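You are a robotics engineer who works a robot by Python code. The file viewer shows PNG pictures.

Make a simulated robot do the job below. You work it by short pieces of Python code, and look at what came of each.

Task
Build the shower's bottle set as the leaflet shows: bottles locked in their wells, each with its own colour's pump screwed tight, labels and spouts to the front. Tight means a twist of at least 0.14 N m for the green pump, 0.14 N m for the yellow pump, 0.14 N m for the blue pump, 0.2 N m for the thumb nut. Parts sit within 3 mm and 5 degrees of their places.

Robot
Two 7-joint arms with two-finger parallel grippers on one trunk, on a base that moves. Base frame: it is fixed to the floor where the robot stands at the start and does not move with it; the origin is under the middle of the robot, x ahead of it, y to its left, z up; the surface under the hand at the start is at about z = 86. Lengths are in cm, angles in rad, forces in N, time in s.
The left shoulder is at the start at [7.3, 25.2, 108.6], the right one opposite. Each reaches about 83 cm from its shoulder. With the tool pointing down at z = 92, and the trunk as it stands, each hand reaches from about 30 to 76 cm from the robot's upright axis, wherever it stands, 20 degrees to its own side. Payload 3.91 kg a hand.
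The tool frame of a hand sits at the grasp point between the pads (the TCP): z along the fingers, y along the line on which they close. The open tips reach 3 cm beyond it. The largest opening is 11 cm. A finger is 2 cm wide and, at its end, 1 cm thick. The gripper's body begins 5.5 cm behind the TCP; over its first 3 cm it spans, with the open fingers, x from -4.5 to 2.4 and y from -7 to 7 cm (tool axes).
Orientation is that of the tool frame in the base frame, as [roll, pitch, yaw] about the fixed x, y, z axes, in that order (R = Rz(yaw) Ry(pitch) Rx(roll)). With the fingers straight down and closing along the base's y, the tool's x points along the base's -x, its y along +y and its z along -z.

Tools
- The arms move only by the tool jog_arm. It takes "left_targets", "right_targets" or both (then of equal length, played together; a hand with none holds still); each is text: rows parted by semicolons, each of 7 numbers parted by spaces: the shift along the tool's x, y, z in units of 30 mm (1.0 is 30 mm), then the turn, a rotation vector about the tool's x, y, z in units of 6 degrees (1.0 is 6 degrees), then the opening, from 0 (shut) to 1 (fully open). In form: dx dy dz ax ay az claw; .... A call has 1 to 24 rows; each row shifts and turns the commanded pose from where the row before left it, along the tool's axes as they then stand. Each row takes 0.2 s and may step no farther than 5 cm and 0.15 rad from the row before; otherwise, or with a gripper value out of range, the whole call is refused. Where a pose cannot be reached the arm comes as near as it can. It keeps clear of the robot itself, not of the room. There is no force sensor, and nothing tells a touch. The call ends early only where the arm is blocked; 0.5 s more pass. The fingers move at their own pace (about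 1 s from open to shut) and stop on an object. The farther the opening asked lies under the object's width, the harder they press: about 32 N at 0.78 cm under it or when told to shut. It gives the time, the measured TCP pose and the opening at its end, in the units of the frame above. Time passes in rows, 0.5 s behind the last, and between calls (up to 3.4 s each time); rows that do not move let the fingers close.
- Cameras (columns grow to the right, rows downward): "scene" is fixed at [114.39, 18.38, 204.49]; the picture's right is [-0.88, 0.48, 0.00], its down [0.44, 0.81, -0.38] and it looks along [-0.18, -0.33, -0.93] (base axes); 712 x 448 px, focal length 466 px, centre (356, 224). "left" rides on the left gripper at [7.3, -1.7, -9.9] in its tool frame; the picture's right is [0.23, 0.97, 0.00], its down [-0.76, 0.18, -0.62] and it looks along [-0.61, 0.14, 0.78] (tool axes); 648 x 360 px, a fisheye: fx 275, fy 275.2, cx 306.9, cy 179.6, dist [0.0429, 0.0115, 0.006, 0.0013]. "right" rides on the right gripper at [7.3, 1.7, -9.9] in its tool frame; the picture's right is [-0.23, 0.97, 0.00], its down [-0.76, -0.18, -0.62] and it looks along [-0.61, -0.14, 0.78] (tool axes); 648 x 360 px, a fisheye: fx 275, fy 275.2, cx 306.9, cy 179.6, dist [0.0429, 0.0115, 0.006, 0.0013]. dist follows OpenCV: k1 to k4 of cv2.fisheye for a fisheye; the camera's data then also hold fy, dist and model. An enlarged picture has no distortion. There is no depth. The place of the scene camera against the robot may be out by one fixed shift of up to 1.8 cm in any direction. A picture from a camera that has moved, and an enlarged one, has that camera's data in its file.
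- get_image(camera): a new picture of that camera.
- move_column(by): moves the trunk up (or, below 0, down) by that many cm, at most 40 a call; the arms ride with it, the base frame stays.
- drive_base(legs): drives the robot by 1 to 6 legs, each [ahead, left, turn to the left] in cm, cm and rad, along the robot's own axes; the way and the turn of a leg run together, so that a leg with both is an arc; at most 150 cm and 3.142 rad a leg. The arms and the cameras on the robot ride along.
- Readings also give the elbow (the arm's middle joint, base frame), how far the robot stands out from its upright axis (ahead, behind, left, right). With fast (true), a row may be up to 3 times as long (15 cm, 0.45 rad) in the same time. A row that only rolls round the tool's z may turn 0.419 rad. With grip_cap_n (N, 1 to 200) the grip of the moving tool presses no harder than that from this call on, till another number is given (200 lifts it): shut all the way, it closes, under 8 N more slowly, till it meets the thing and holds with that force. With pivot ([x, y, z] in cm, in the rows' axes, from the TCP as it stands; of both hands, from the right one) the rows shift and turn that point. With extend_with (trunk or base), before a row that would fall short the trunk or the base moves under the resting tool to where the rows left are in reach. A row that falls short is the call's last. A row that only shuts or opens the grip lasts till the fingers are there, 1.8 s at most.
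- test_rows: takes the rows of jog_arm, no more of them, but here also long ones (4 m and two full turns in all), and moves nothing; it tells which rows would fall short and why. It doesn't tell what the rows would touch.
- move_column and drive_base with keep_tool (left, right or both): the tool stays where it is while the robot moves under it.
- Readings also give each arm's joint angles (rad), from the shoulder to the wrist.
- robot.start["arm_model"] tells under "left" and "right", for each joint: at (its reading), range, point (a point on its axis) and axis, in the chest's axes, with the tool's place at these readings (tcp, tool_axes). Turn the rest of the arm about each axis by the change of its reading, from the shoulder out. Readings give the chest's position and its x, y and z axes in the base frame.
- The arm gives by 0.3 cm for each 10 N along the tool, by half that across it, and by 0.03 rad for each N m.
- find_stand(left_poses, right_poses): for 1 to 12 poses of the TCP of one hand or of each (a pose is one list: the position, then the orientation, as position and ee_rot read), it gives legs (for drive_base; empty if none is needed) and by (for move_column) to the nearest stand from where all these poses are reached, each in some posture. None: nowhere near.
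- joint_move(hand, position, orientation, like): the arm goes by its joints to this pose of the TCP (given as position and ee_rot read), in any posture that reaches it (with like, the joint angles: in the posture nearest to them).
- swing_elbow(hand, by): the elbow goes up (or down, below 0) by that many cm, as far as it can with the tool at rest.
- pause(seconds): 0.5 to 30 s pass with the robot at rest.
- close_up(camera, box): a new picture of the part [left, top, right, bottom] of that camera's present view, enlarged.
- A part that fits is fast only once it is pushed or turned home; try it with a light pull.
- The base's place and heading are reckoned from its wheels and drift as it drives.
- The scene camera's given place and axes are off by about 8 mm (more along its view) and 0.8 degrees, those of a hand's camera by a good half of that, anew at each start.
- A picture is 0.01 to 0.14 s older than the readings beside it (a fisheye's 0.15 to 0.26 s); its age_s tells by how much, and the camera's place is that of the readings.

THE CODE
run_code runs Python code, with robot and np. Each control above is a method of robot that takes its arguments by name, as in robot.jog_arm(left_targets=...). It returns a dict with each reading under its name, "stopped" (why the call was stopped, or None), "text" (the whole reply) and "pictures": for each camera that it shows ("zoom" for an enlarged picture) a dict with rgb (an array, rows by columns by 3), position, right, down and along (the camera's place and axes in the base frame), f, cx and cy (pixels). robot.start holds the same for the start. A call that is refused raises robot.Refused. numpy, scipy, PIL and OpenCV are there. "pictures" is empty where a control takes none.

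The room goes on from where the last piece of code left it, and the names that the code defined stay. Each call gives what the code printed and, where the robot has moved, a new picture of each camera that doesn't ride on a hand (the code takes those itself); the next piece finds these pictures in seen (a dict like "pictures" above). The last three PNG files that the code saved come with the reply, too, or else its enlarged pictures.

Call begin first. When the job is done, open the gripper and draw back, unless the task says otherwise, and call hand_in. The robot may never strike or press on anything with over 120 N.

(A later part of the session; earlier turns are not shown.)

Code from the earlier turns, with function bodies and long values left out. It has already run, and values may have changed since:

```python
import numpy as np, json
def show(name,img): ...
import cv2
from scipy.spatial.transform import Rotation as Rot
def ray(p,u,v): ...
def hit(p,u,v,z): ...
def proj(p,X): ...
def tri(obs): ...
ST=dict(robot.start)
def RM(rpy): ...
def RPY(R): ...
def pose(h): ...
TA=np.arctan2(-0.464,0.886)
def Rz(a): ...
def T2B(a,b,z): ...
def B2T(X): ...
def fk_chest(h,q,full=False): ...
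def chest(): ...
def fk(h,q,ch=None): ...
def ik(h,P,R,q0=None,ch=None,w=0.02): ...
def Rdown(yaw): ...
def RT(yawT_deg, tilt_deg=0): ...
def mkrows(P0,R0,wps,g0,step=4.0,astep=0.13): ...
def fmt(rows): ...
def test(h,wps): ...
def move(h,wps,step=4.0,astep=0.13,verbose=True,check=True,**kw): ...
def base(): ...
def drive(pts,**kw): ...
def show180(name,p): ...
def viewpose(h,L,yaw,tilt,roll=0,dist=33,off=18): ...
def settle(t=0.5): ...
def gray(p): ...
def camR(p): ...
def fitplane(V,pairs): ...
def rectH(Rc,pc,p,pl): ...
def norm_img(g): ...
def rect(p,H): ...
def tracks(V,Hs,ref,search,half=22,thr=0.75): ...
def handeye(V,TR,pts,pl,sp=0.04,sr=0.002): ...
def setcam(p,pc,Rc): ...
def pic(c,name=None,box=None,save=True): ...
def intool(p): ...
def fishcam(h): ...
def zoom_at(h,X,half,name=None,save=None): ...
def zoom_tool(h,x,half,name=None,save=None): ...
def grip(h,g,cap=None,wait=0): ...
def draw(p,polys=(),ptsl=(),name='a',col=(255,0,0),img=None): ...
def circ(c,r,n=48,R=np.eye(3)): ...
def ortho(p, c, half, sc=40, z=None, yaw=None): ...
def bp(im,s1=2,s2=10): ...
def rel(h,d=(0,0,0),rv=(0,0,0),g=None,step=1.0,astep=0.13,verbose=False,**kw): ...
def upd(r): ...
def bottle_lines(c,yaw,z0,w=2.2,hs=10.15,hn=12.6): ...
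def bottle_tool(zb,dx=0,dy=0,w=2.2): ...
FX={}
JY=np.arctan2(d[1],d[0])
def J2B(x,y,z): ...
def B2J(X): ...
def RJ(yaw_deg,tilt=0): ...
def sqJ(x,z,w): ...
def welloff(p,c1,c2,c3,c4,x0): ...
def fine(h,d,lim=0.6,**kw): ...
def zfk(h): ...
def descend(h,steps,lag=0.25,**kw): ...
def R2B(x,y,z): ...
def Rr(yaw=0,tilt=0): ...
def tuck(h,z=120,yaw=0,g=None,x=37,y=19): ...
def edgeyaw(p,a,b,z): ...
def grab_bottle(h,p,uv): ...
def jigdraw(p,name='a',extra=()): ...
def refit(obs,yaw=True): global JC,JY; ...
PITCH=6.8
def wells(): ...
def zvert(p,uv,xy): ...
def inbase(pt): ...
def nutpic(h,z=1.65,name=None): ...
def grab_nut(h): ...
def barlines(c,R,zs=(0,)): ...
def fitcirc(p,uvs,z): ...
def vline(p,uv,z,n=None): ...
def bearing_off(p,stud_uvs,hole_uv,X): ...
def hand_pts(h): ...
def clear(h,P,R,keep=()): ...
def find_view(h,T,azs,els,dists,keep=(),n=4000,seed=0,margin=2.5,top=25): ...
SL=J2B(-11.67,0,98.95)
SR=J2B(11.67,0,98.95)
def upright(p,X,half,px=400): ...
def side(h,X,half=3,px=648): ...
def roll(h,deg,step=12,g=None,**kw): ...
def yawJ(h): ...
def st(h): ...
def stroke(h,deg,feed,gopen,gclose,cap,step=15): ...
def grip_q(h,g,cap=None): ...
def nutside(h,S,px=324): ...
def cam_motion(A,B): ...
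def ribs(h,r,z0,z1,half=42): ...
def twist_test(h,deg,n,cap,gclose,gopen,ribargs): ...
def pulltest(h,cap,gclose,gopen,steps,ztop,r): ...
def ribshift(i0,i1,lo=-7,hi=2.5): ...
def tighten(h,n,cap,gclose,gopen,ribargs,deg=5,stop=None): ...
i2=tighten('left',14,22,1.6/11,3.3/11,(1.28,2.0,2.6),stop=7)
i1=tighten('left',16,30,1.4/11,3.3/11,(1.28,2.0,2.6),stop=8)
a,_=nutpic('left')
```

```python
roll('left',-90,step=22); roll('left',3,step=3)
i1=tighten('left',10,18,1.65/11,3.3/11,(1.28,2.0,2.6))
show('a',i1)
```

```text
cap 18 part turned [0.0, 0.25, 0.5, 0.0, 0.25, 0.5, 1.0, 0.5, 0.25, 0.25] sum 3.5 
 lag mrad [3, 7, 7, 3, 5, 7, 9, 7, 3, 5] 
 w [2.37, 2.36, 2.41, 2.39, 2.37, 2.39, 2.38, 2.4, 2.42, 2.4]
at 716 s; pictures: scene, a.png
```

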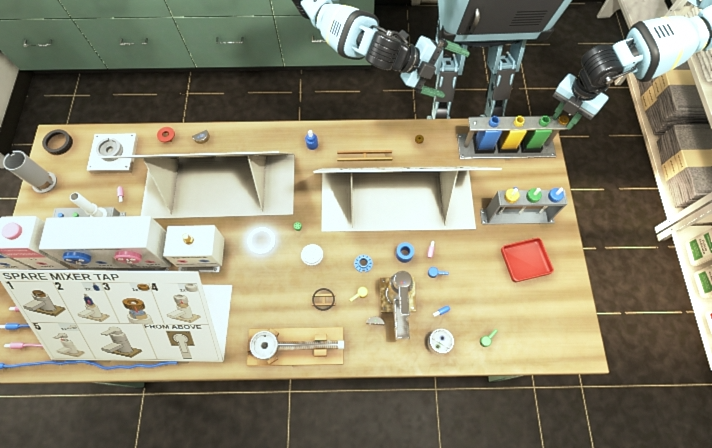

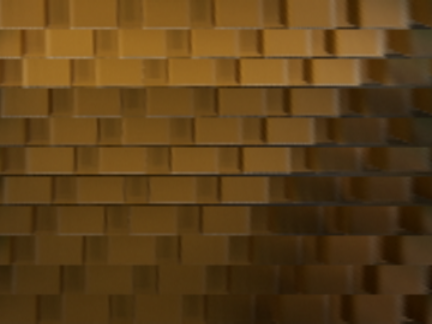

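```python
grip_q('left',4/11); rel('left',(0,0,10),step=2.5)
move('left',[(J2B(-20,-3,114),RJ(80),1.0)])
move('right',[(J2B(22,-6,113),RJ(95,0),0.4)],step=3)
N2=J2B(25.5,-2.1,87.5)
print(B2T(np.array(ST['right_elbow'])))
move('right',[(N2+[0,0,16],RJ(90),0.4),(N2+[0,0,6],RJ(90),0.4)],step=3); settle()
pR=zoom_at('right',N2,42); draw(pR,[circ(N2,1.25),circ(N2,0.33)],name='a');
```

```text
left T [ -5.05   7.36 114.04] err [-0.06  0.18  0.04] rot [-0.14 -0.08 -0.1 ] w 10.97 q [2.267, 0.819, -1.799, 2.121, 1.899, -1.504, 1.059]
right T [ 37.02   3.11 113.13] err [ 0.03 -0.02  0.13] rot [-0.01 -0.03 -0.32] w 7.66 q [1.548, 0.908, -0.963, 2.293, -1.419, 1.977, -1.829]
[ 63.91  -5.35 119.19]
right T [40.55  6.7  93.37] err [-0.14 -0.18 -0.13] rot [-0.03  0.19  0.16] w 4.4 q [1.253, 1.023, -1.3, 2.128, -1.909, 1.545, -2.049]
at 725 s; pictures: scene, a.png
```

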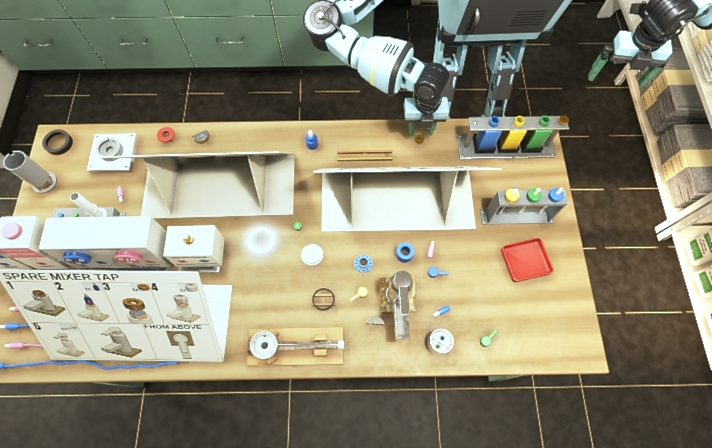

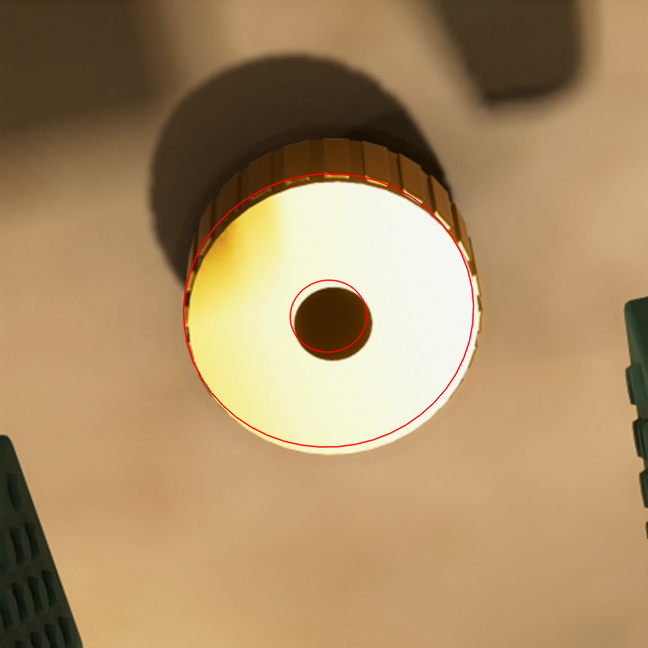

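```python
def findcirc(p,X0,radii,search=0.35,arc=(0,360),R=np.eye(3),dr=0.025):
    im=cv2.GaussianBlur(np.log(p['rgb'].astype(np.float32)+15),(0,0),1.0); t=np.radians(np.linspace(arc[0],arc[1],90)); U=np.c_[np.cos(t),np.sin(t),0*t]@R.T
    Rc=camR(p); K=p['f']
    def samp(P):
        Y=(P-p['position'])@Rc; uv=(Y[...,:2]/Y[...,2:]*K+[p['cx'],p['cy']]).astype(np.float32)
        return cv2.remap(im,uv[...,0],uv[...,1],cv2.INTER_LINEAR,borderMode=cv2.BORDER_REPLICATE)
    X=np.array(X0,float)
    for s,n in [(search,29),(search/10,11)]:
        g=np.linspace(-s,s,n); C=np.array([X+R@[a,b,0] for a in g for b in g]); sc=0
        for r in radii:
            sc=sc+np.sqrt(np.linalg.norm(samp(C[:,None]+U*(r+dr))-samp(C[:,None]+U*(r-dr)),axis=2)).mean(1)
        X=C[np.argmax(sc)]
    return X
X=findcirc(pR,N2,[0.335,1.25]); d=X-pR['tcp'][0]; print(proj(pR,X),d)
fine('right',(d[0],d[1],0)); rel('right',(0,0,89.15-zfk('right')),verbose=True); settle()
for i in range(2):
    a,p1=nutpic('right'); x=findcirc(p1,[0,0,zfk('right')-87.5],[0.335,1.25]); print(x)
    if np.linalg.norm(x[:2])<0.04: break
    fine('right',pose('right')[1]@np.r_[x[:2],0],lim=0.3); settle()
tN2=grab_nut('right')
```

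```text
[332.63 324.05] [ 0.02  0.11 -5.89]
right T [40.36  6.82 89.14] w 4.4
[0.01 0.01 1.66]
right width 2.74
right width 2.5
right width 2.43
right T [40.54  6.89 92.17] w 2.43
at 731 s; pictures: scene, a.png
```

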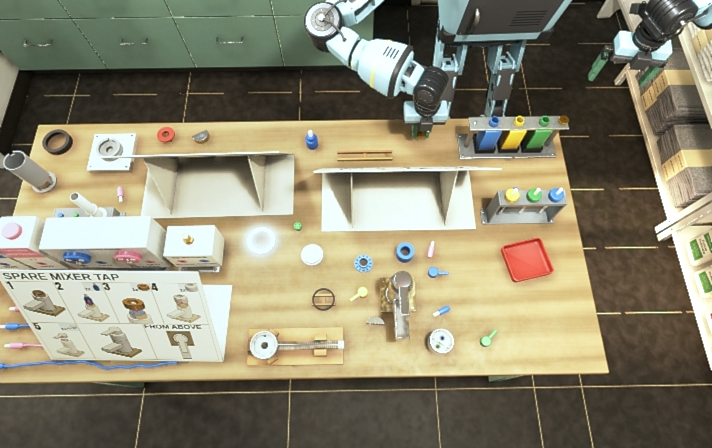

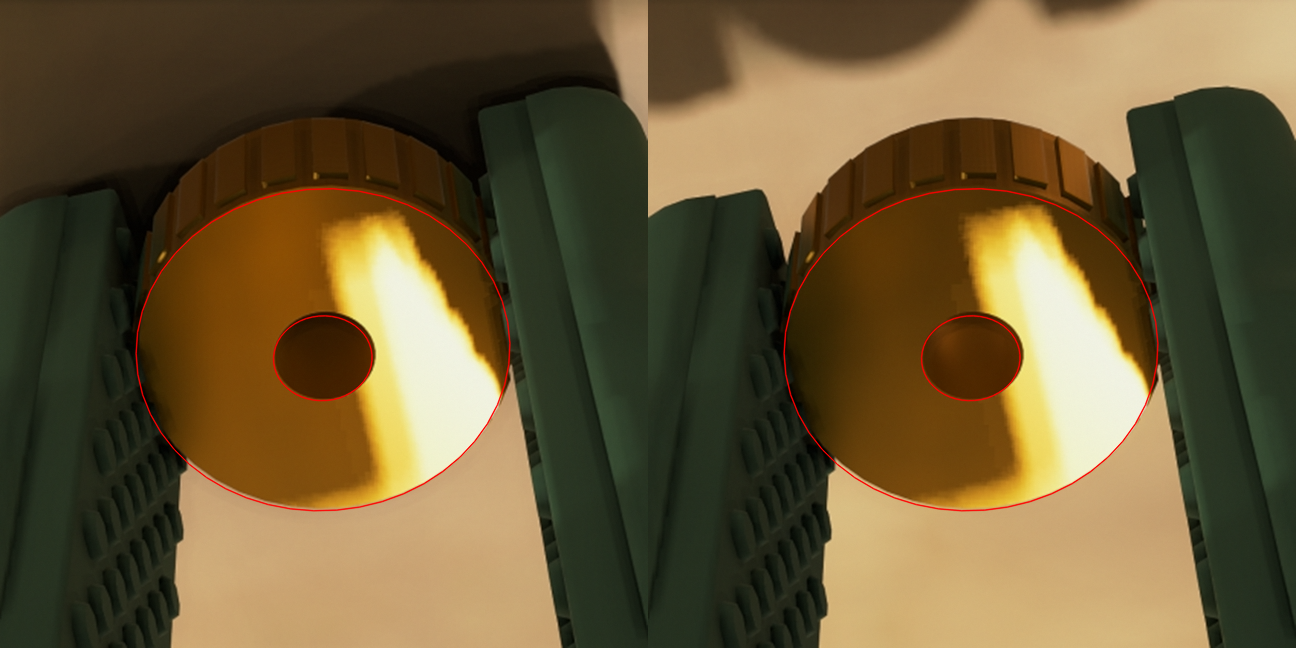

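```python
move('right',[(np.r_[N2[:2],108],RJ(90)),(J2B(11.67,0,109),RJ(25)),(J2B(11.67,0,105.2),RJ(25))],step=3)
VL=find_view('left',J2B(8,0,98),(18,36),(8,20),(32,48),keep=[(SR,12,100),(J2B(0,0,0),11,100)],top=150,n=3000)
move('left',[VL],step=3); settle()
pR=zoom_at('right',SR+[0,0,1.5],42); 
a=draw(pR,[circ(SR,0.2),circ(np.r_[SR[:2],97.7],0.37)],name=None); a=draw(intool(pR),[circ([0,0,1.65],1.25),circ([0,0,1.65],0.33)],name=None,img=a)
pL=side('left',SR+[0,0,1.5],3.5); show('a',np.hstack([a,pL['rgb']]))
```

```text
right T [ 26.6    9.31 105.13] err [-0.23  0.04 -0.07] rot [-0.32  0.02  0.11] w 2.43 q [1.686, 0.621, -1.417, 2.021, -1.616, 1.691, -0.595]
view [ -9.75   0.53 109.03] z axis [ 0.87 -0.09 -0.49] path clearance 2.0
left T [ -9.74   0.45 108.87] err [-0.03 -0.08 -0.16] rot [ 0.16 -0.07  0.6 ] w 10.97 q [1.775, 1.513, -1.731, 2.234, 2.499, -0.941, -0.012]
at 738 s; pictures: scene, a.png
```

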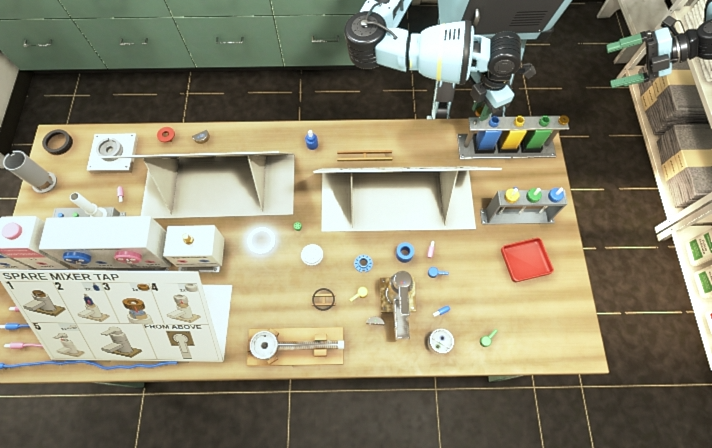

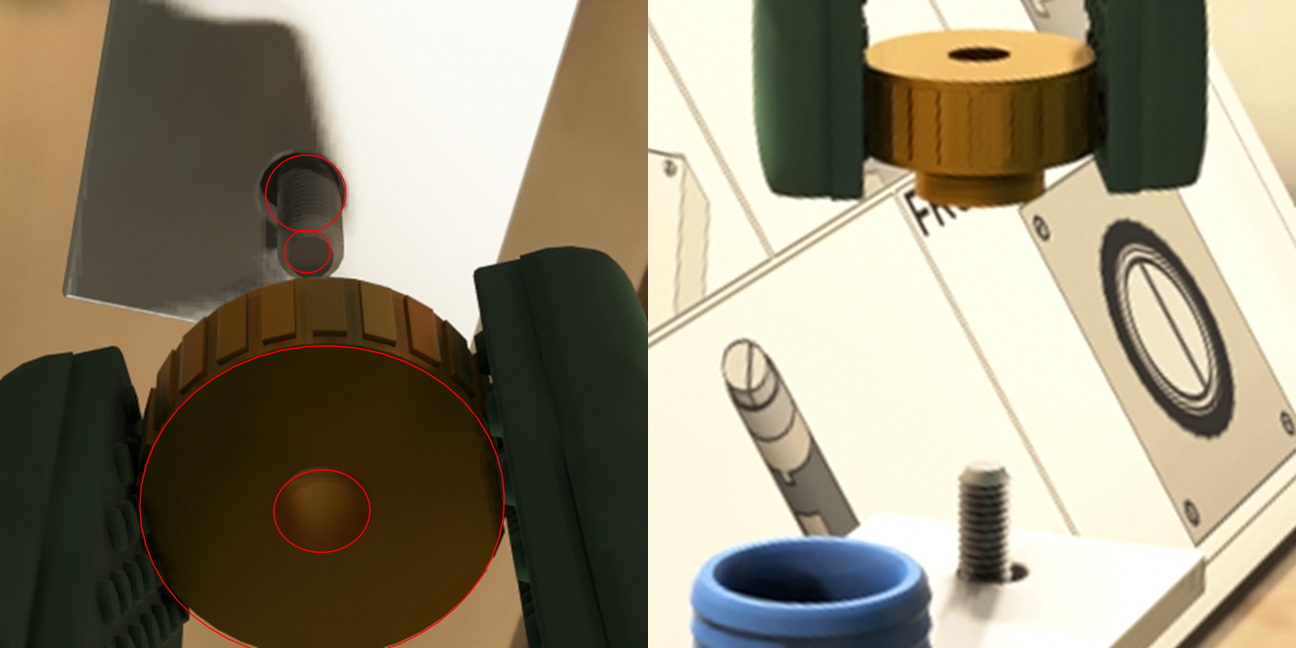

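```python
Xs=hit(pL,985-648,466,98.95); Xn=zvert(pL,(980-648,193),Xs[:2]); gap=Xn[2]-98.95; print('gap',gap)
x=hit(intool(pR),310,252,3.16+gap); print('stud in tool',x)
Pt,Rt=pR['tcp']; d=Rt@x-Rt@[0.01,0.01,3.16]; print(Rz(-JY)@d, 'tilt',np.degrees(Rot.from_matrix(Rt@RJ(25).T).as_rotvec()))
fine('right',(d[0],d[1],0)); rel('right',(0,0,-(gap-0.35)),step=0.7,verbose=True); settle()
pL=side('left',SR+[0,0,0.3],2.2); pR=intool(zoom_tool('right',[0.5,0,3],42)); show('a',np.hstack([pR['rgb'],pL['rgb']]))
```

```text
gap 3.049804548222923
stud in tool [-0.16 -0.03  6.21]
[ 0.18  0.02 -3.05] tilt [-0.33  0.01  0.15]
right T [ 27.03   9.27 102.41] w 2.43
at 740 s; pictures: scene, a.png
```

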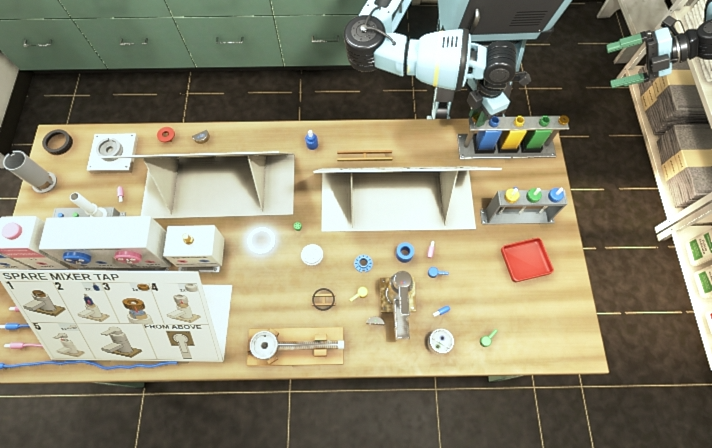

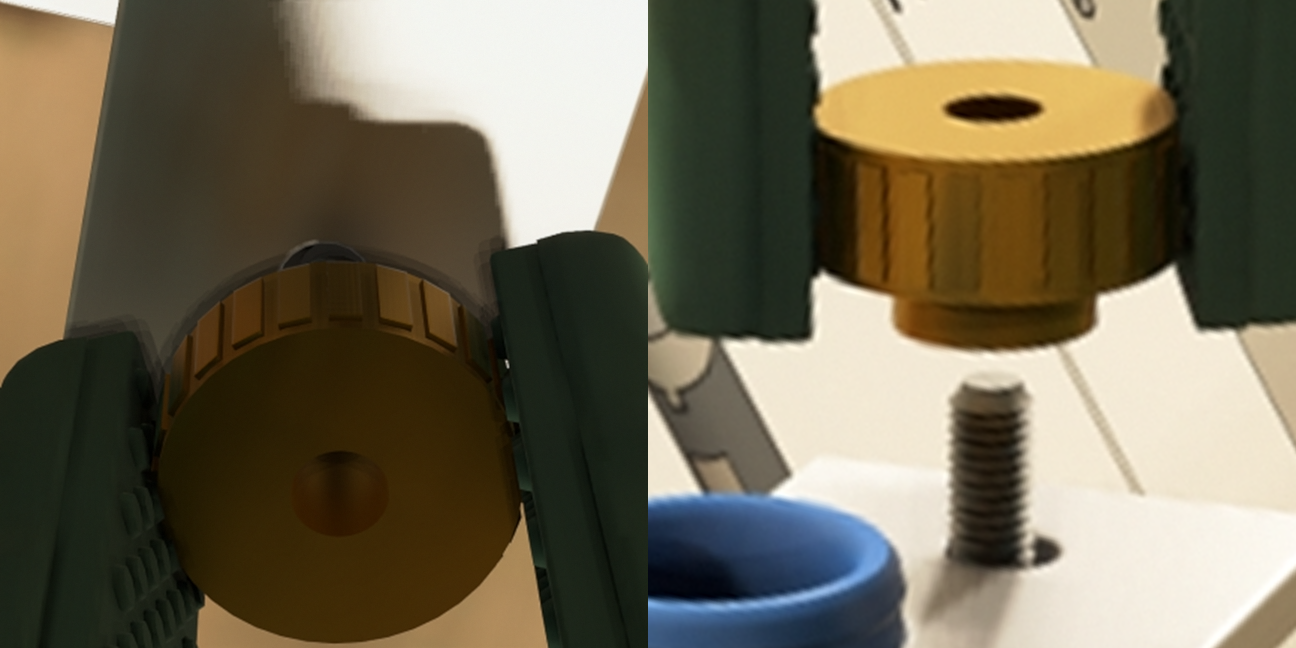

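```python
print(hit(pR,321,241,4.8),hit(pR,333,251,4.8))
fine('right',Rz(JY+np.radians(25))@[0,0.04,0])
ok=descend('right',[0.3,0.2,0.2,0.2,0.2,0.15,0.1],lag=0.2); settle()
s0=nutside('left',SR); a,_=nutpic('right'); show('a',np.hstack([cv2.resize(a,(324,324)),s0]))
```

```text
[0.43 0.03 4.8 ] [0.33 0.11 4.8 ]
cmd 102.16 z 102.15 lag -0.01
cmd 101.96 z 101.97 lag 0.01
cmd 101.76 z 101.91 lag 0.15
cmd 101.56 z 101.53 lag -0.02
cmd 101.36 z 101.34 lag -0.02
cmd 101.21 z 101.22 lag 0.01
cmd 101.11 z 101.27 lag 0.17
at 744 s; pictures: scene, a.png
```

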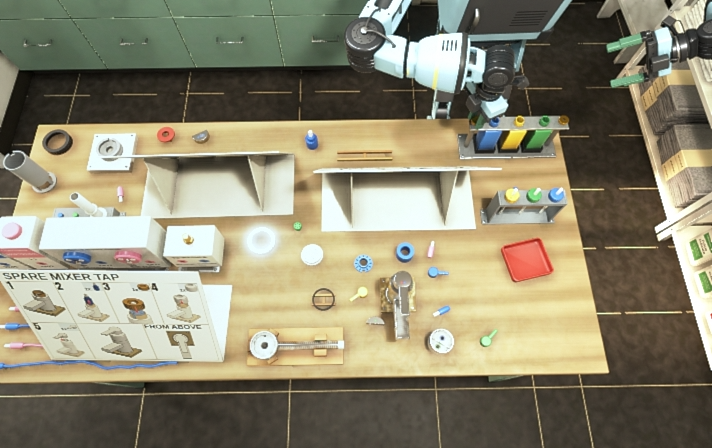

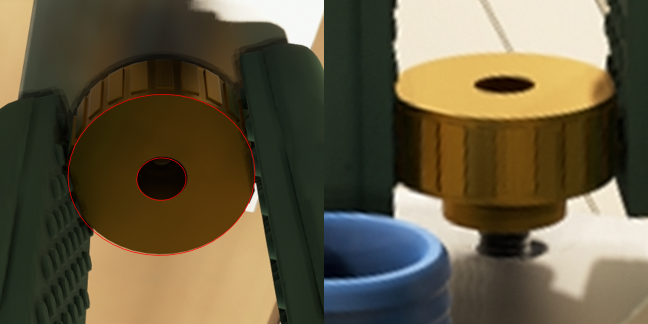

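```python
roll('right',192,step=10); st('right')
ims=[]
for k,feed in enumerate([-0.05,0.05,0.07,0.04]):
    grip_q('right',3.3/11); roll('right',-315,step=22); rel('right',(0,0,-feed))
    grip_q('right',1.95/11,6); roll('right',123,step=15); settle(); s0=nutside('left',SR); a0,_=nutpic('right'); r0=ribs('right',1.28,2.0,2.6)
    roll('right',187,step=15); settle(); r1=ribs('right',1.28,2.0,2.6); roll('right',5,step=2.5); settle(); r2=ribs('right',1.28,2.0,2.6)
    st('right'); print('slip in last 5 deg',ribshift(r1,r2)); a1,_=nutpic('right')
    ims.append(np.vstack([s0,cv2.resize(a1[60:384],(324,162))]))
show('a',np.hstack(ims))
```

```text
right J [ 11.87   0.03 101.23] z 101.24 yaw -167.23 q7 2.723 w 2.39
right J [ 11.81  -0.05 101.12] z 101.18 yaw -167.11 q7 2.724 w 2.39
slip in last 5 deg (np.float64(0.0), np.float64(0.9672738303990154))
right J [ 11.79  -0.06 101.06] z 101.06 yaw -167.11 q7 2.724 w 2.41
slip in last 5 deg (np.float64(0.0), np.float64(0.9786740332779256))
right J [ 11.84  -0.03 100.89] z 100.92 yaw -167.11 q7 2.724 w 2.40
slip in last 5 deg (np.float64(0.0), np.float64(0.9799785048758618))
right J [ 11.94  -0.07 100.83] z 100.93 yaw -167.06 q7 2.728 w 2.42
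slip in last 5 deg (np.float64(-3.75), np.float64(0.6726203063344408))
at 801 s; pictures: scene, a.png
```

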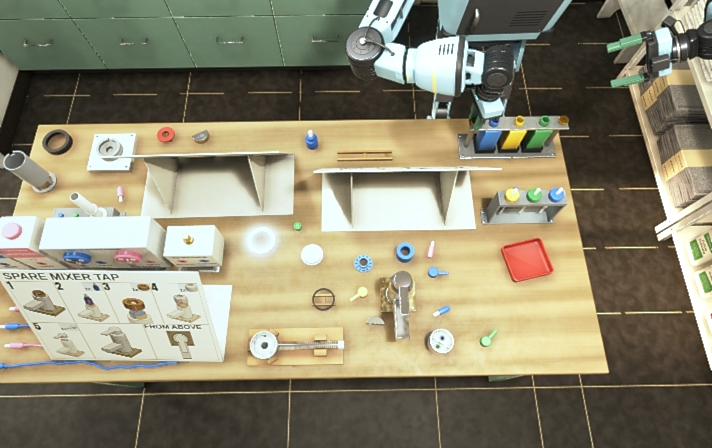

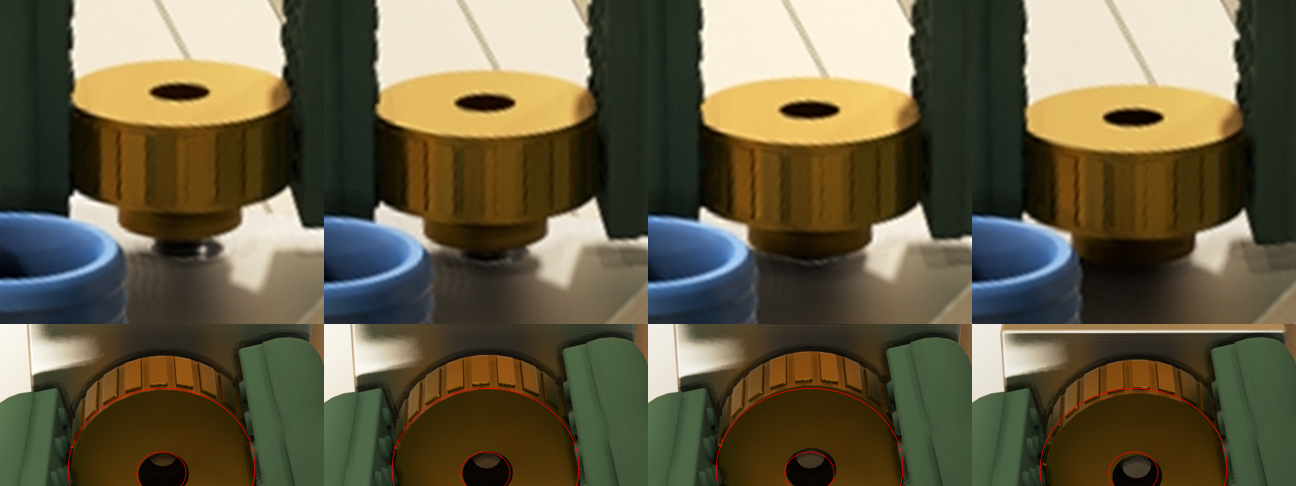

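```python
RN=(1.28,2.0,2.6)
grip_q('right',3.3/11); rel('right',(0,0,0.08)); roll('right',-315,step=22); roll('right',3,step=3); st('right')
i1=tighten('right',12,14,1.75/11,3.3/11,RN,stop=7)
i2=tighten('right',14,22,1.6/11,3.3/11,RN,stop=7)
i3=tighten('right',18,30,1.4/11,3.3/11,RN,stop=8)
i4=tighten('right',10,18,1.65/11,3.3/11,RN)
st('right'); a,_=nutpic('right'); show('a',np.hstack([i3,i4,cv2.resize(a,(324,324))]))
```

```text
right J [ 11.71  -0.05 100.97] z 101.07 yaw 145.10 q7 -2.695 w 3.32
cap 14 part turned [2.0, 4.25, 4.0, 4.5, 4.25, 4.0, 4.25, 4.0, 3.25, 4.75, 3.5, 0.0] sum 42.75 
 lag mrad [2, 5, 5, 5, 3, 7, 5, 8, 8, 10, 5, 7] 
 w [2.4, 2.4, 2.37, 2.37, 2.35, 2.38, 2.38, 2.38, 2.4, 2.41, 2.41, 2.42]
cap 22 part turned [-0.25, 1.0, 0.25, 1.75, 4.5, 3.25, 0.5, 0.75, -0.75, 2.25, 3.5, 3.75, 3.25, 1.0] sum 24.75 
 lag mrad [-3, 3, 4, 2, 4, 6, 3, 5, -2, 8, -1, 1, 3, 5] 
 w [2.42, 2.38, 2.36, 2.36, 2.36, 2.36, 2.37, 2.37, 2.37, 2.37, 2.37, 2.38, 2.4, 2.43]
cap 30 part turned [0.25, 0.75, 0.25, 2.75, 4.75, 4.75, 4.75, 5.0, 1.75, 1.75, 0.75, 0.75, 2.25, 4.25, 3.75, 3.5, 1.0, 1.0] sum 44.0 
 lag mrad [11, 9, 10, 13, 12, 9, 13, 9, 11, 10, 7, 13, 14, 13, 12, 20, 9, 7] 
 w [2.38, 2.36, 2.34, 2.34, 2.34, 2.34, 2.34, 2.34, 2.34, 2.34, 2.34, 2.37, 2.38, 2.38, 2.39, 2.39, 2.39, 2.39]
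cap 18 part turned [1.0, 0.25, 0.75, 0.75, 0.25, 0.5, 0.75, 0.5, 0.25, 0.25] sum 5.25 
 lag mrad [1, 5, 5, 5, 6, 2, 8, 6, 5, 5] 
 w [2.38, 2.37, 2.38, 2.39, 2.37, 2.37, 2.36, 2.39, 2.38, 2.38]
right J [ 11.79  -0.1  101.12] z 101.06 yaw -124.89 q7 1.991 w 3.30
at 880 s; pictures: scene, a.png
```

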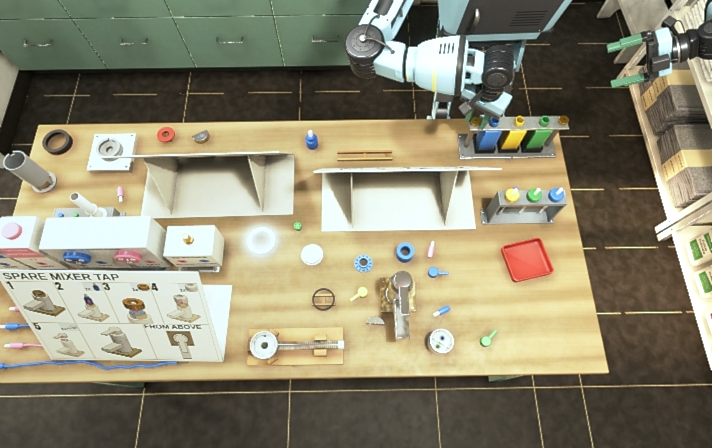

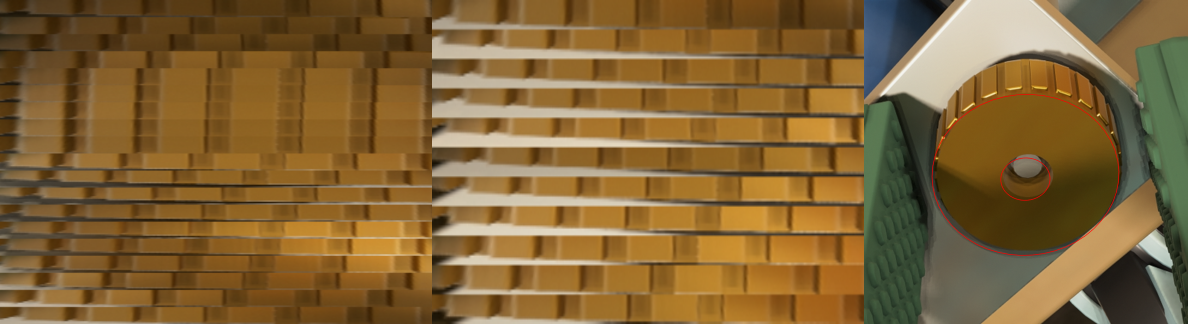

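```python
grip_q('right',4/11); rel('right',(0,0,12),step=2.5); roll('right',-215,step=22,g=1.0)
r=drive([(13.8,-25.5)])
r=upd(robot.swing_elbow(hand='right',by=6)); print(ST['right_joint angles'])
move('right',[(T2B(17,23,116),RJ(90,8),1.0)],step=3); settle()
RK=T2B(15,32.5,100)
OB=[zoom_at('right',RK+Rz(TA)@[4,0,0],140,'a')]
```

```text
base [ 13.9 -25.3  89.7] stopped None stands out [43.9, 28.0, 65.1, 48.6]
[2.119, 0.621, -1.672, 1.99, -1.304, 1.548, -1.77]
right T [ 16.95  22.92 116.09] err [-0.08 -0.05  0.09] rot [-0.34 -0.18 -0.  ] w 10.98 q [2.133, 0.269, -1.665, 1.548, -1.388, 1.543, -1.852]
at 888 s; pictures: scene, a.png
```

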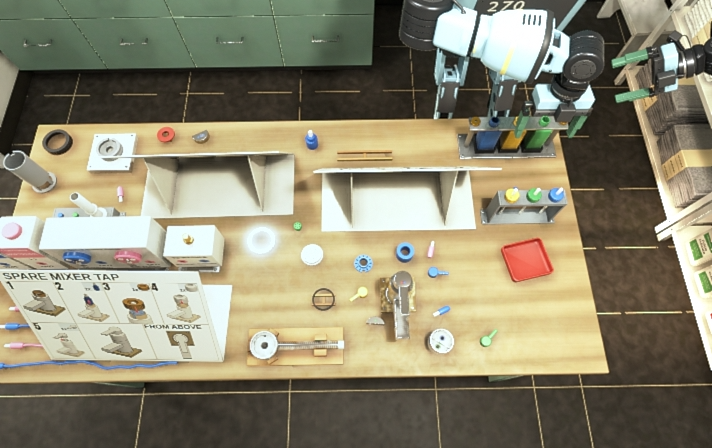

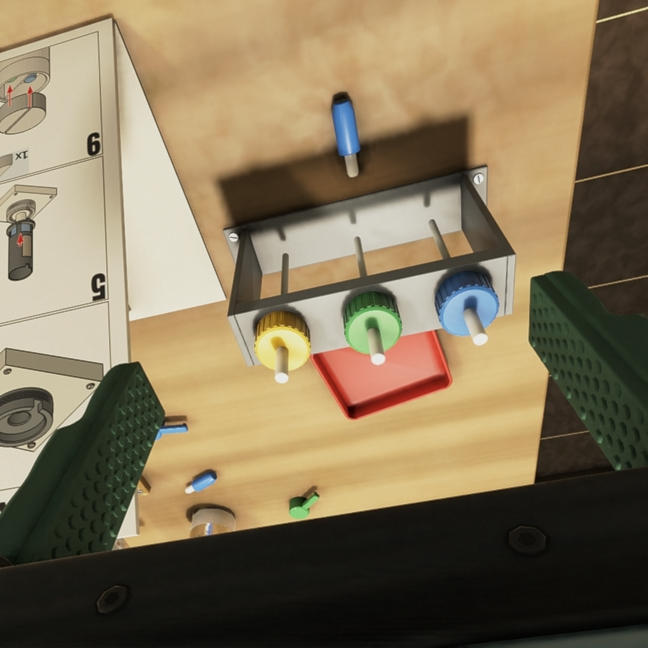

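```python
move('right',[(T2B(12,27,118),RJ(20,6),1.0)],step=3); settle()
OB.append(zoom_at('right',RK+Rz(TA)@[4,0,2],120,'a'))
move('right',[(T2B(15,18,110),RJ(80,32),1.0)],step=3); settle()
OB.append(zoom_at('right',RK+Rz(TA)@[4,0,-1],130,'b'))
```

```text
right T [ 12.08  27.   118.15] err [ 0.07 -0.04  0.15] rot [ 0.19 -0.11 -0.25] w 10.98 q [2.171, -0.031, -1.747, 1.035, -1.244, 1.669, -0.855]
right T [ 15.04  17.91 109.93] err [-0.01 -0.1  -0.07] rot [-0.21  0.15 -0.17] w 10.98 q [2.246, 0.166, -1.911, 1.962, -1.784, 1.384, -1.129]
at 894 s; pictures: scene, a.png, b.png
```

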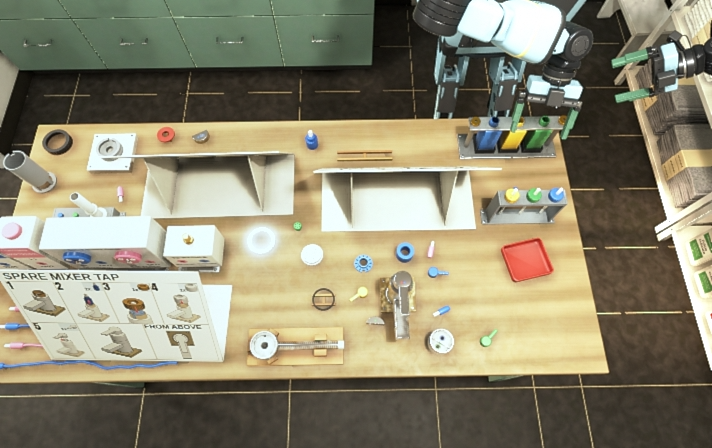

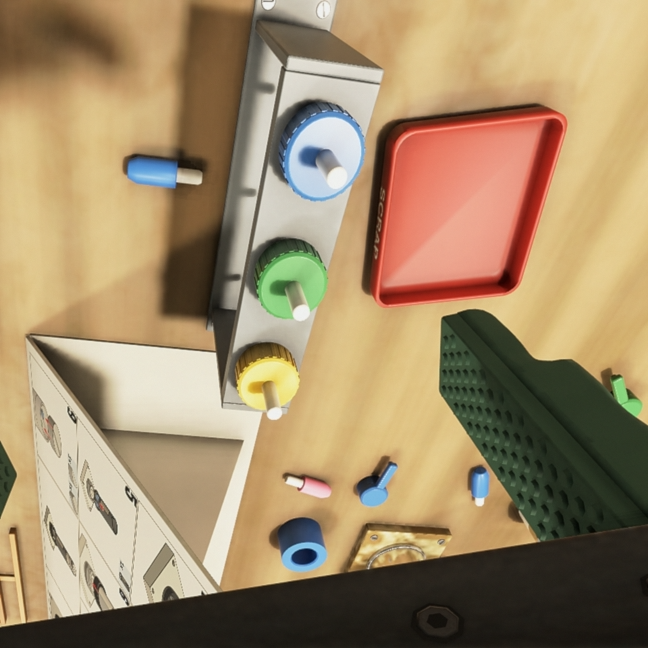

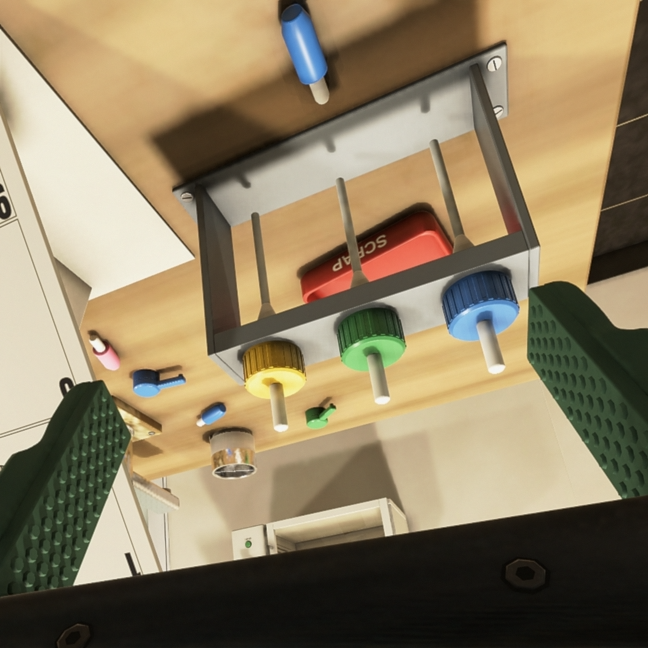

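```python
F={'ytip':[(0,281,378),(1,275,414),(2,282,428)],'gtip':[(0,377.5,359),(1,301,313),(2,382,400)],'btip':[(0,479.5,339),(1,337,179),(2,496,369)],
 'ycap':[(0,282,349),(1,268,385),(2,276,383)],'gcap':[(0,372,331),(1,292,287),(2,373,353)],'bcap':[(0,468,312),(1,323,157),(2,482,320)],
 'ytube':[(0,286,254),(2,255,213)],'gtube':[(0,358,236),(2,340,178)],'btube':[(0,432,219),(2,433,140)],
 'rackFL':[(0,515,254),(1,284,68),(2,540,246)],'rackFR':[(0,228,317),(1,222,405),(2,208,355)],'leafB':[(0,112,16),(1,25,334)]}
for k,v in F.items():
    X,e=tri([(OB[i],u,w) for i,u,w in v]); FX[k]=X; print(k,B2T(X),e)
p=OB[1]; print('cap dia',np.linalg.norm(hit(p,282,152,FX['bcap'][2])-hit(p,365,160,FX['bcap'][2])),'stem',np.linalg.norm(hit(p,327,179,FX['btip'][2])-hit(p,347,179,FX['btip'][2])))
def onleaf(p,u,v):
    o,d=ray(p,u,v); o=B2T(o); d=Rz(-TA)@d; L0=B2T(FX['leafB']); n=np.array([0,-0.866,0.5]); return o+d*((L0-o)@n)/(d@n)
print(onleaf(OB[0],130,360),onleaf(OB[0],140,530),onleaf(OB[1],218,590),onleaf(OB[2],162,570))
```

```text
ytip [ 21.33  32.12 102.94] [0.05, 0.1, 0.11]
gtip [ 15.89  32.27 102.9 ] [0.01, 0.08, 0.08]
btip [ 10.42  32.45 102.89] [0.02, 0.09, 0.09]
ycap [ 21.34  32.09 100.28] [0.03, 0.12, 0.11]
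gcap [ 15.91  32.28 100.2 ] [0.02, 0.09, 0.11]
bcap [ 10.41  32.45 100.18] [0.05, 0.04, 0.07]
ytube [21.24 32.02 88.43] [0.02, 0.02]
gtube [15.71 32.02 88.55] [0.01, 0.01]
btube [10.3  32.22 88.48] [0.0, 0.0]
rackFL [ 7.55 30.38 98.79] [0.07, 0.28, 0.24]
rackFR [24.16 30.09 98.53] [0.05, 0.03, 0.02]
leafB [27.09 16.3  86.56] [0.02, 0.02]
cap dia 3.5081965669622037 stem 0.7683311941430616
[ 27.34  27.15 105.36] [ 27.38  31.22 112.41] [ 27.56  29.57 109.55] [ 27.26  29.61 109.61]
at 894 s; pictures: none, as the robot has not moved
```

```python
for k in 'byg':
    for z in (101.7,114):
        q,e=ik('right',np.r_[FX[k+'tip'][:2],z],RJ(0)); print(k,z,q,round(e,2))
move('right',[(J2B(0,-1,114),RJ(90),0.55)],step=3); settle()
pR=zoom_at('right',J2B(0,0,99),135)
NK={}
for k,x in zip('gyb',(-PITCH,0,PITCH)):
    z_=zoom_at('right',J2B(x,0,99.3),30); NK[k]=findcirc(z_,J2B(x,0,99.3),[0.95,1.1],search=0.6); print(k,B2J(NK[k]))
draw(pR,[circ(NK[k],0.95) for k in NK],name='a');
```

```text
b 101.7 [ 1.82 -0.15 -1.74  0.69 -1.43  1.47 -0.71] 0.0
b 114 [ 2.   -0.19 -1.66  0.6  -1.36  1.66 -0.76] 0.0
y 101.7 [ 1.88  0.2  -1.81  1.1  -1.4   1.4  -0.67] 0.0
y 114 [ 2.06  0.18 -1.74  1.05 -1.29  1.59 -0.7 ] 0.0
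g 101.7 [ 1.85  0.04 -1.78  0.94 -1.41  1.43 -0.66] 0.0
g 114 [ 2.04  0.02 -1.7   0.88 -1.31  1.62 -0.7 ] 0.0
right T [ 14.97   8.81 113.92] err [-0.09  0.17 -0.08] rot [0.01 0.02 0.04] w 7.41 q [2.208, 0.284, -1.674, 1.955, -1.211, 1.443, -1.494]
g [-6.82  0.26 99.3 ]
y [ 0.1   0.22 99.3 ]
b [ 6.77  0.12 99.3 ]
at 896 s; pictures: scene, a.png
```

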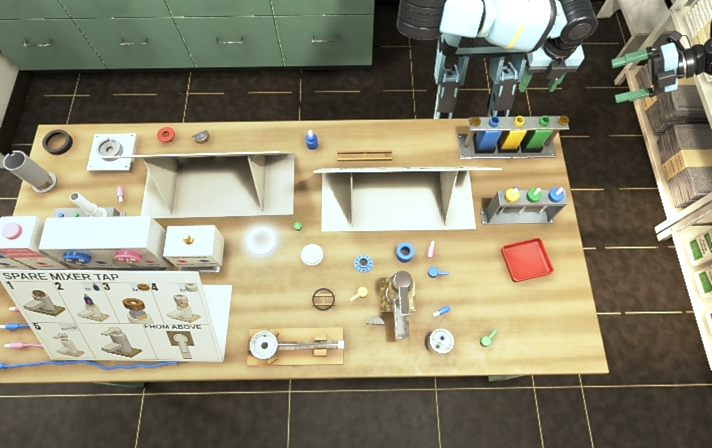

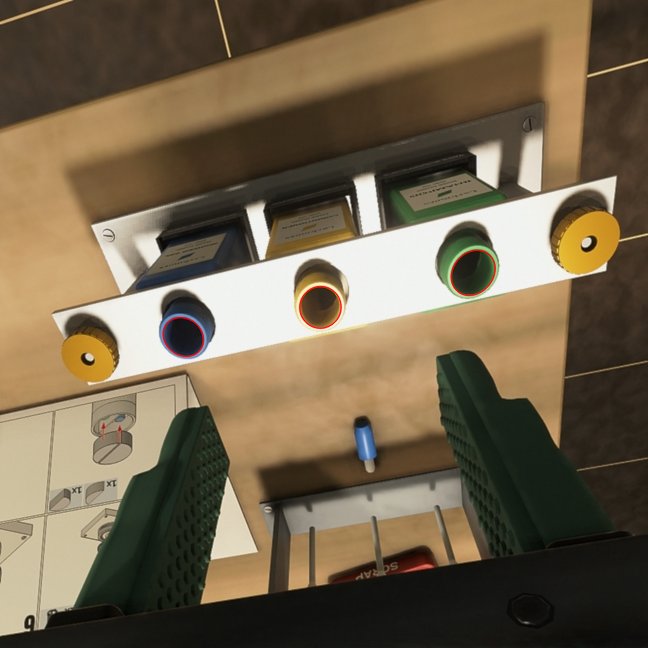

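```python
X=FX['bcap']
move('right',[(T2B(12,24,112),RJ(40),0.48),(np.r_[X[:2],110],RJ(0),0.48),(np.r_[X[:2],105],RJ(0),0.48)],step=3); settle()
pR=zoom_at('right',X+[0,0,0.7],50); draw(pR,[circ(np.r_[X[:2],100.2],1.65),circ(np.r_[X[:2],102.9],0.35),circ(np.r_[X[:2],98.6],1.7)],name='a');
```

```text
right T [ 10.58  32.43 104.89] err [ 0.15 -0.09 -0.11] rot [-0.06 -0.03  0.13] w 5.26 q [1.918, -0.175, -1.895, 0.674, -1.227, 1.454, -0.74]
at 900 s; pictures: scene, a.png
```

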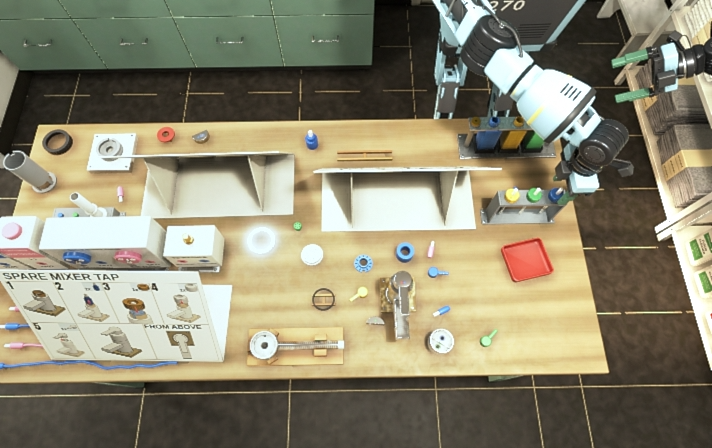

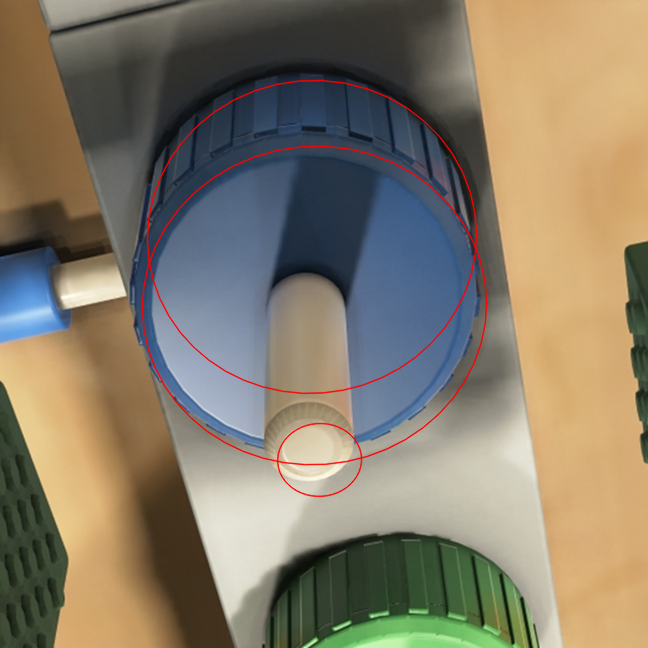

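```python
def cappic(h,z=1.55,name=None):
    p1=intool(zoom_tool(h,[0,0,1.2],62)); return draw(p1,[circ([0,0,z],1.52),circ([0,0,z-2.7],0.25)],name=name),p1
def center_cap(h,zt,n=3,tol=0.04):
    for i in range(n):
        settle(); zz=zfk(h)-zt; p1=intool(zoom_tool(h,[0,0,zz],52)); x=findcirc(p1,[0,0,zz],[1.52],search=0.45); print('cap in tool',x)
        if np.linalg.norm(x[:2])<tol or i==n-1: break
        fine(h,pose(h)[1]@np.r_[x[:2],0],lim=0.6)
    return x
center_cap('right',100.2,n=2)
rel('right',(0,0,101.75-zfk('right')),g=4.6/11,verbose=True)
center_cap('right',100.2)
grip('right',3.65/11); grip('right',3.0/11,cap=5); grip('right',2.6/11,cap=10); settle()
a,p1=cappic('right')
assert ST['right_grip_width']>3.1
rel('right',(0,0,2),step=0.7,verbose=True); settle(); b,p1=cappic('right'); show('a',np.hstack([a,b]))
```

```text
cap in tool [ 0.11 -0.06  4.7 ]
cap in tool [ 0.   -0.08  4.75]
right T [ 10.47  32.43 101.78] w 4.56
cap in tool [ 0.   -0.06  1.6 ]
cap in tool [-0.02  0.    1.57]
right width 3.64
right width 3.23
right width 3.21
right T [ 10.37  32.36 103.77] w 3.21
at 909 s; pictures: scene, a.png
```

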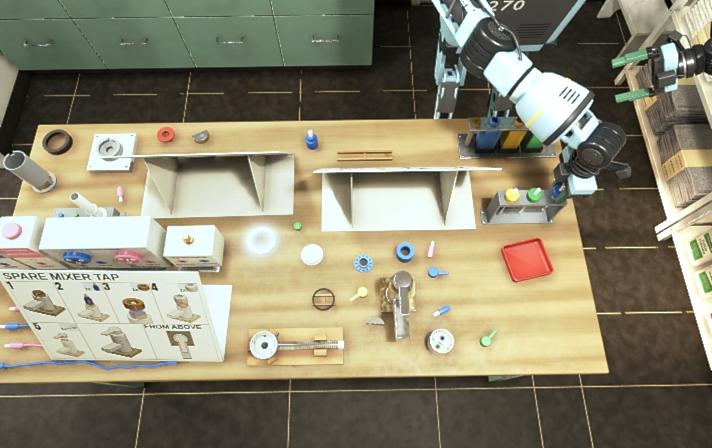

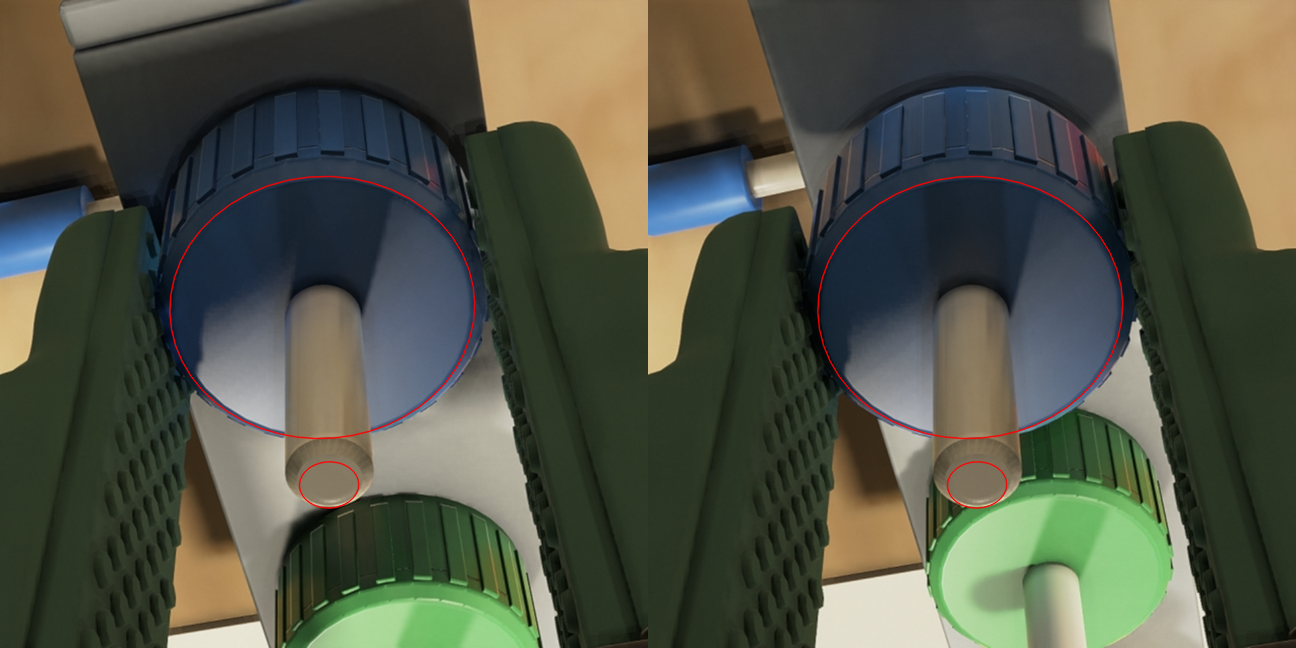

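```python
rel('right',(0,0,114-zfk('right')),step=1.2,verbose=True)
move('right',[(T2B(12,24,116),RJ(10)),(np.r_[NK['b'][:2],116],RJ(25)),(np.r_[NK['b'][:2],114.2],RJ(25))],step=2.5); settle()
def pumpviews(k,zmid,half=3,name='a',zt=13.25):
    pR=zoom_at('right',np.r_[NK[k][:2],99.8],36); P,R=pR['tcp']
    a=draw(pR,[circ(NK[k],0.95),circ(P+R@[0,0,zt],0.25)],name=None); pL=side('left',np.r_[NK[k][:2],zmid],half); show(name,np.hstack([a,pL['rgb']])); return pR,pL
pR,pL=pumpviews('b',101,4)
```

```text
right T [ 10.41  32.4  113.92] w 3.21
right T [ 21.9    9.51 114.07] err [-0.08 -0.09 -0.13] rot [ 0.05  0.23 -0.29] w 3.21 q [2.325, 0.48, -1.799, 2.072, -1.161, 1.379, -0.48]
at 914 s; pictures: scene, a.png
```

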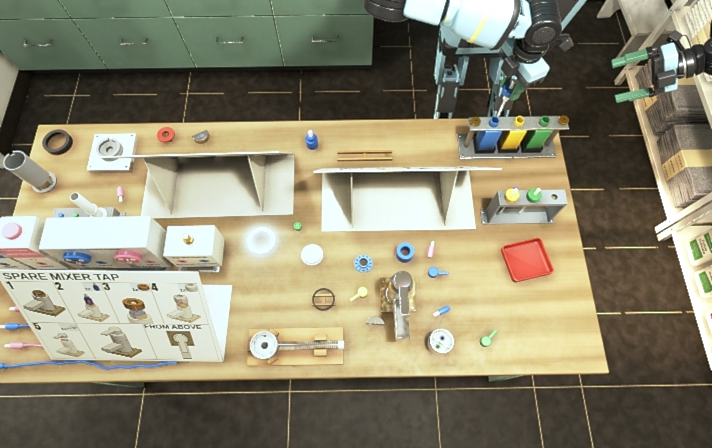

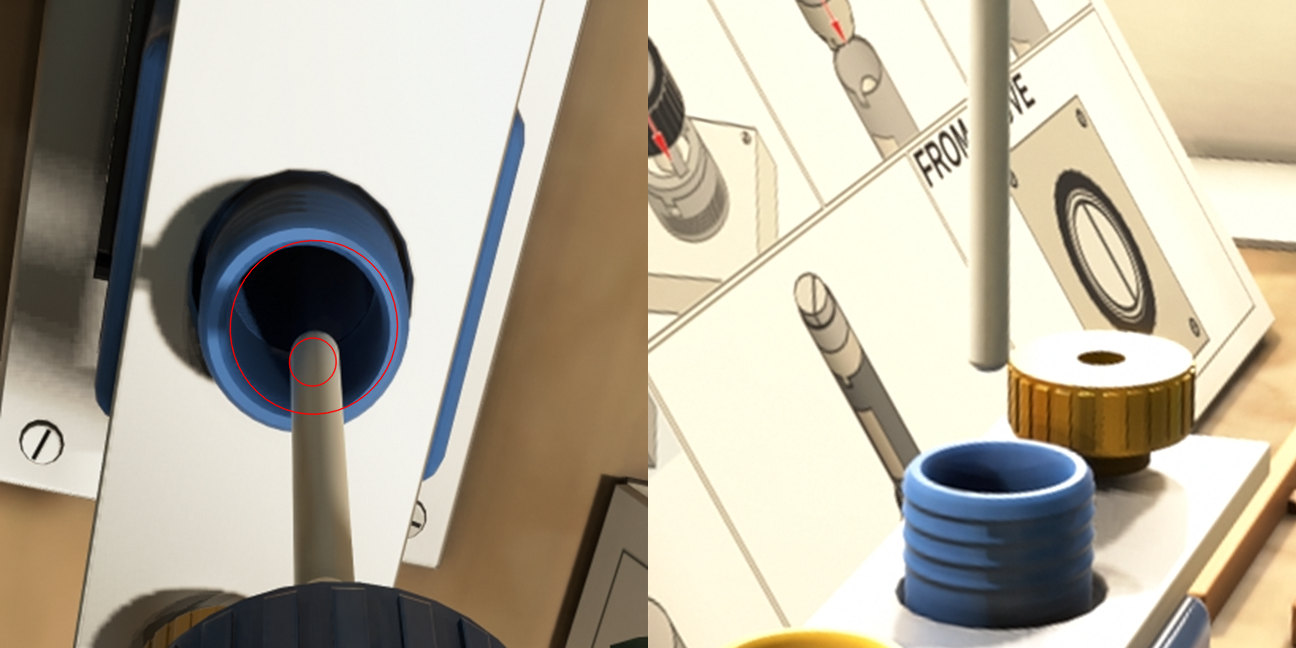

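```python
def center_neck(h,n=2,tol=0.04,arc=(-110,110),target=(0,0)):
    for i in range(n+1):
        settle(); zz=zfk(h)-99.3; p1=intool(zoom_tool(h,[0,0,zz],36 if zz>8 else 44)); x=findcirc(p1,[0,0,zz],[0.95,1.1],search=0.4,arc=arc); print('neck in tool',x)
        e=x[:2]-target
        if np.linalg.norm(e)<tol or i==n: break
        fine(h,pose(h)[1]@np.r_[e,0],lim=0.5)
    return draw(p1,[circ(x,0.95),circ(x,1.1)],name=None)
center_neck('right',n=1)
rel('right',(0,0,110.5-zfk('right')),step=1.0); center_neck('right',n=1)
rel('right',(0,0,107-zfk('right')),step=0.7); a=center_neck('right',n=2,arc=(-80,80))
pL=side('left',np.r_[NK['b'][:2],101.5],4); show('a',np.hstack([a,pL['rgb']]))
```

```text
neck in tool [-0.13 -0.11 14.8 ]
neck in tool [ 0.01 -0.04 14.85]
neck in tool [ 0.03 -0.02 11.29]
neck in tool [0.01 0.02 7.67]
at 920 s; pictures: scene, a.png
```

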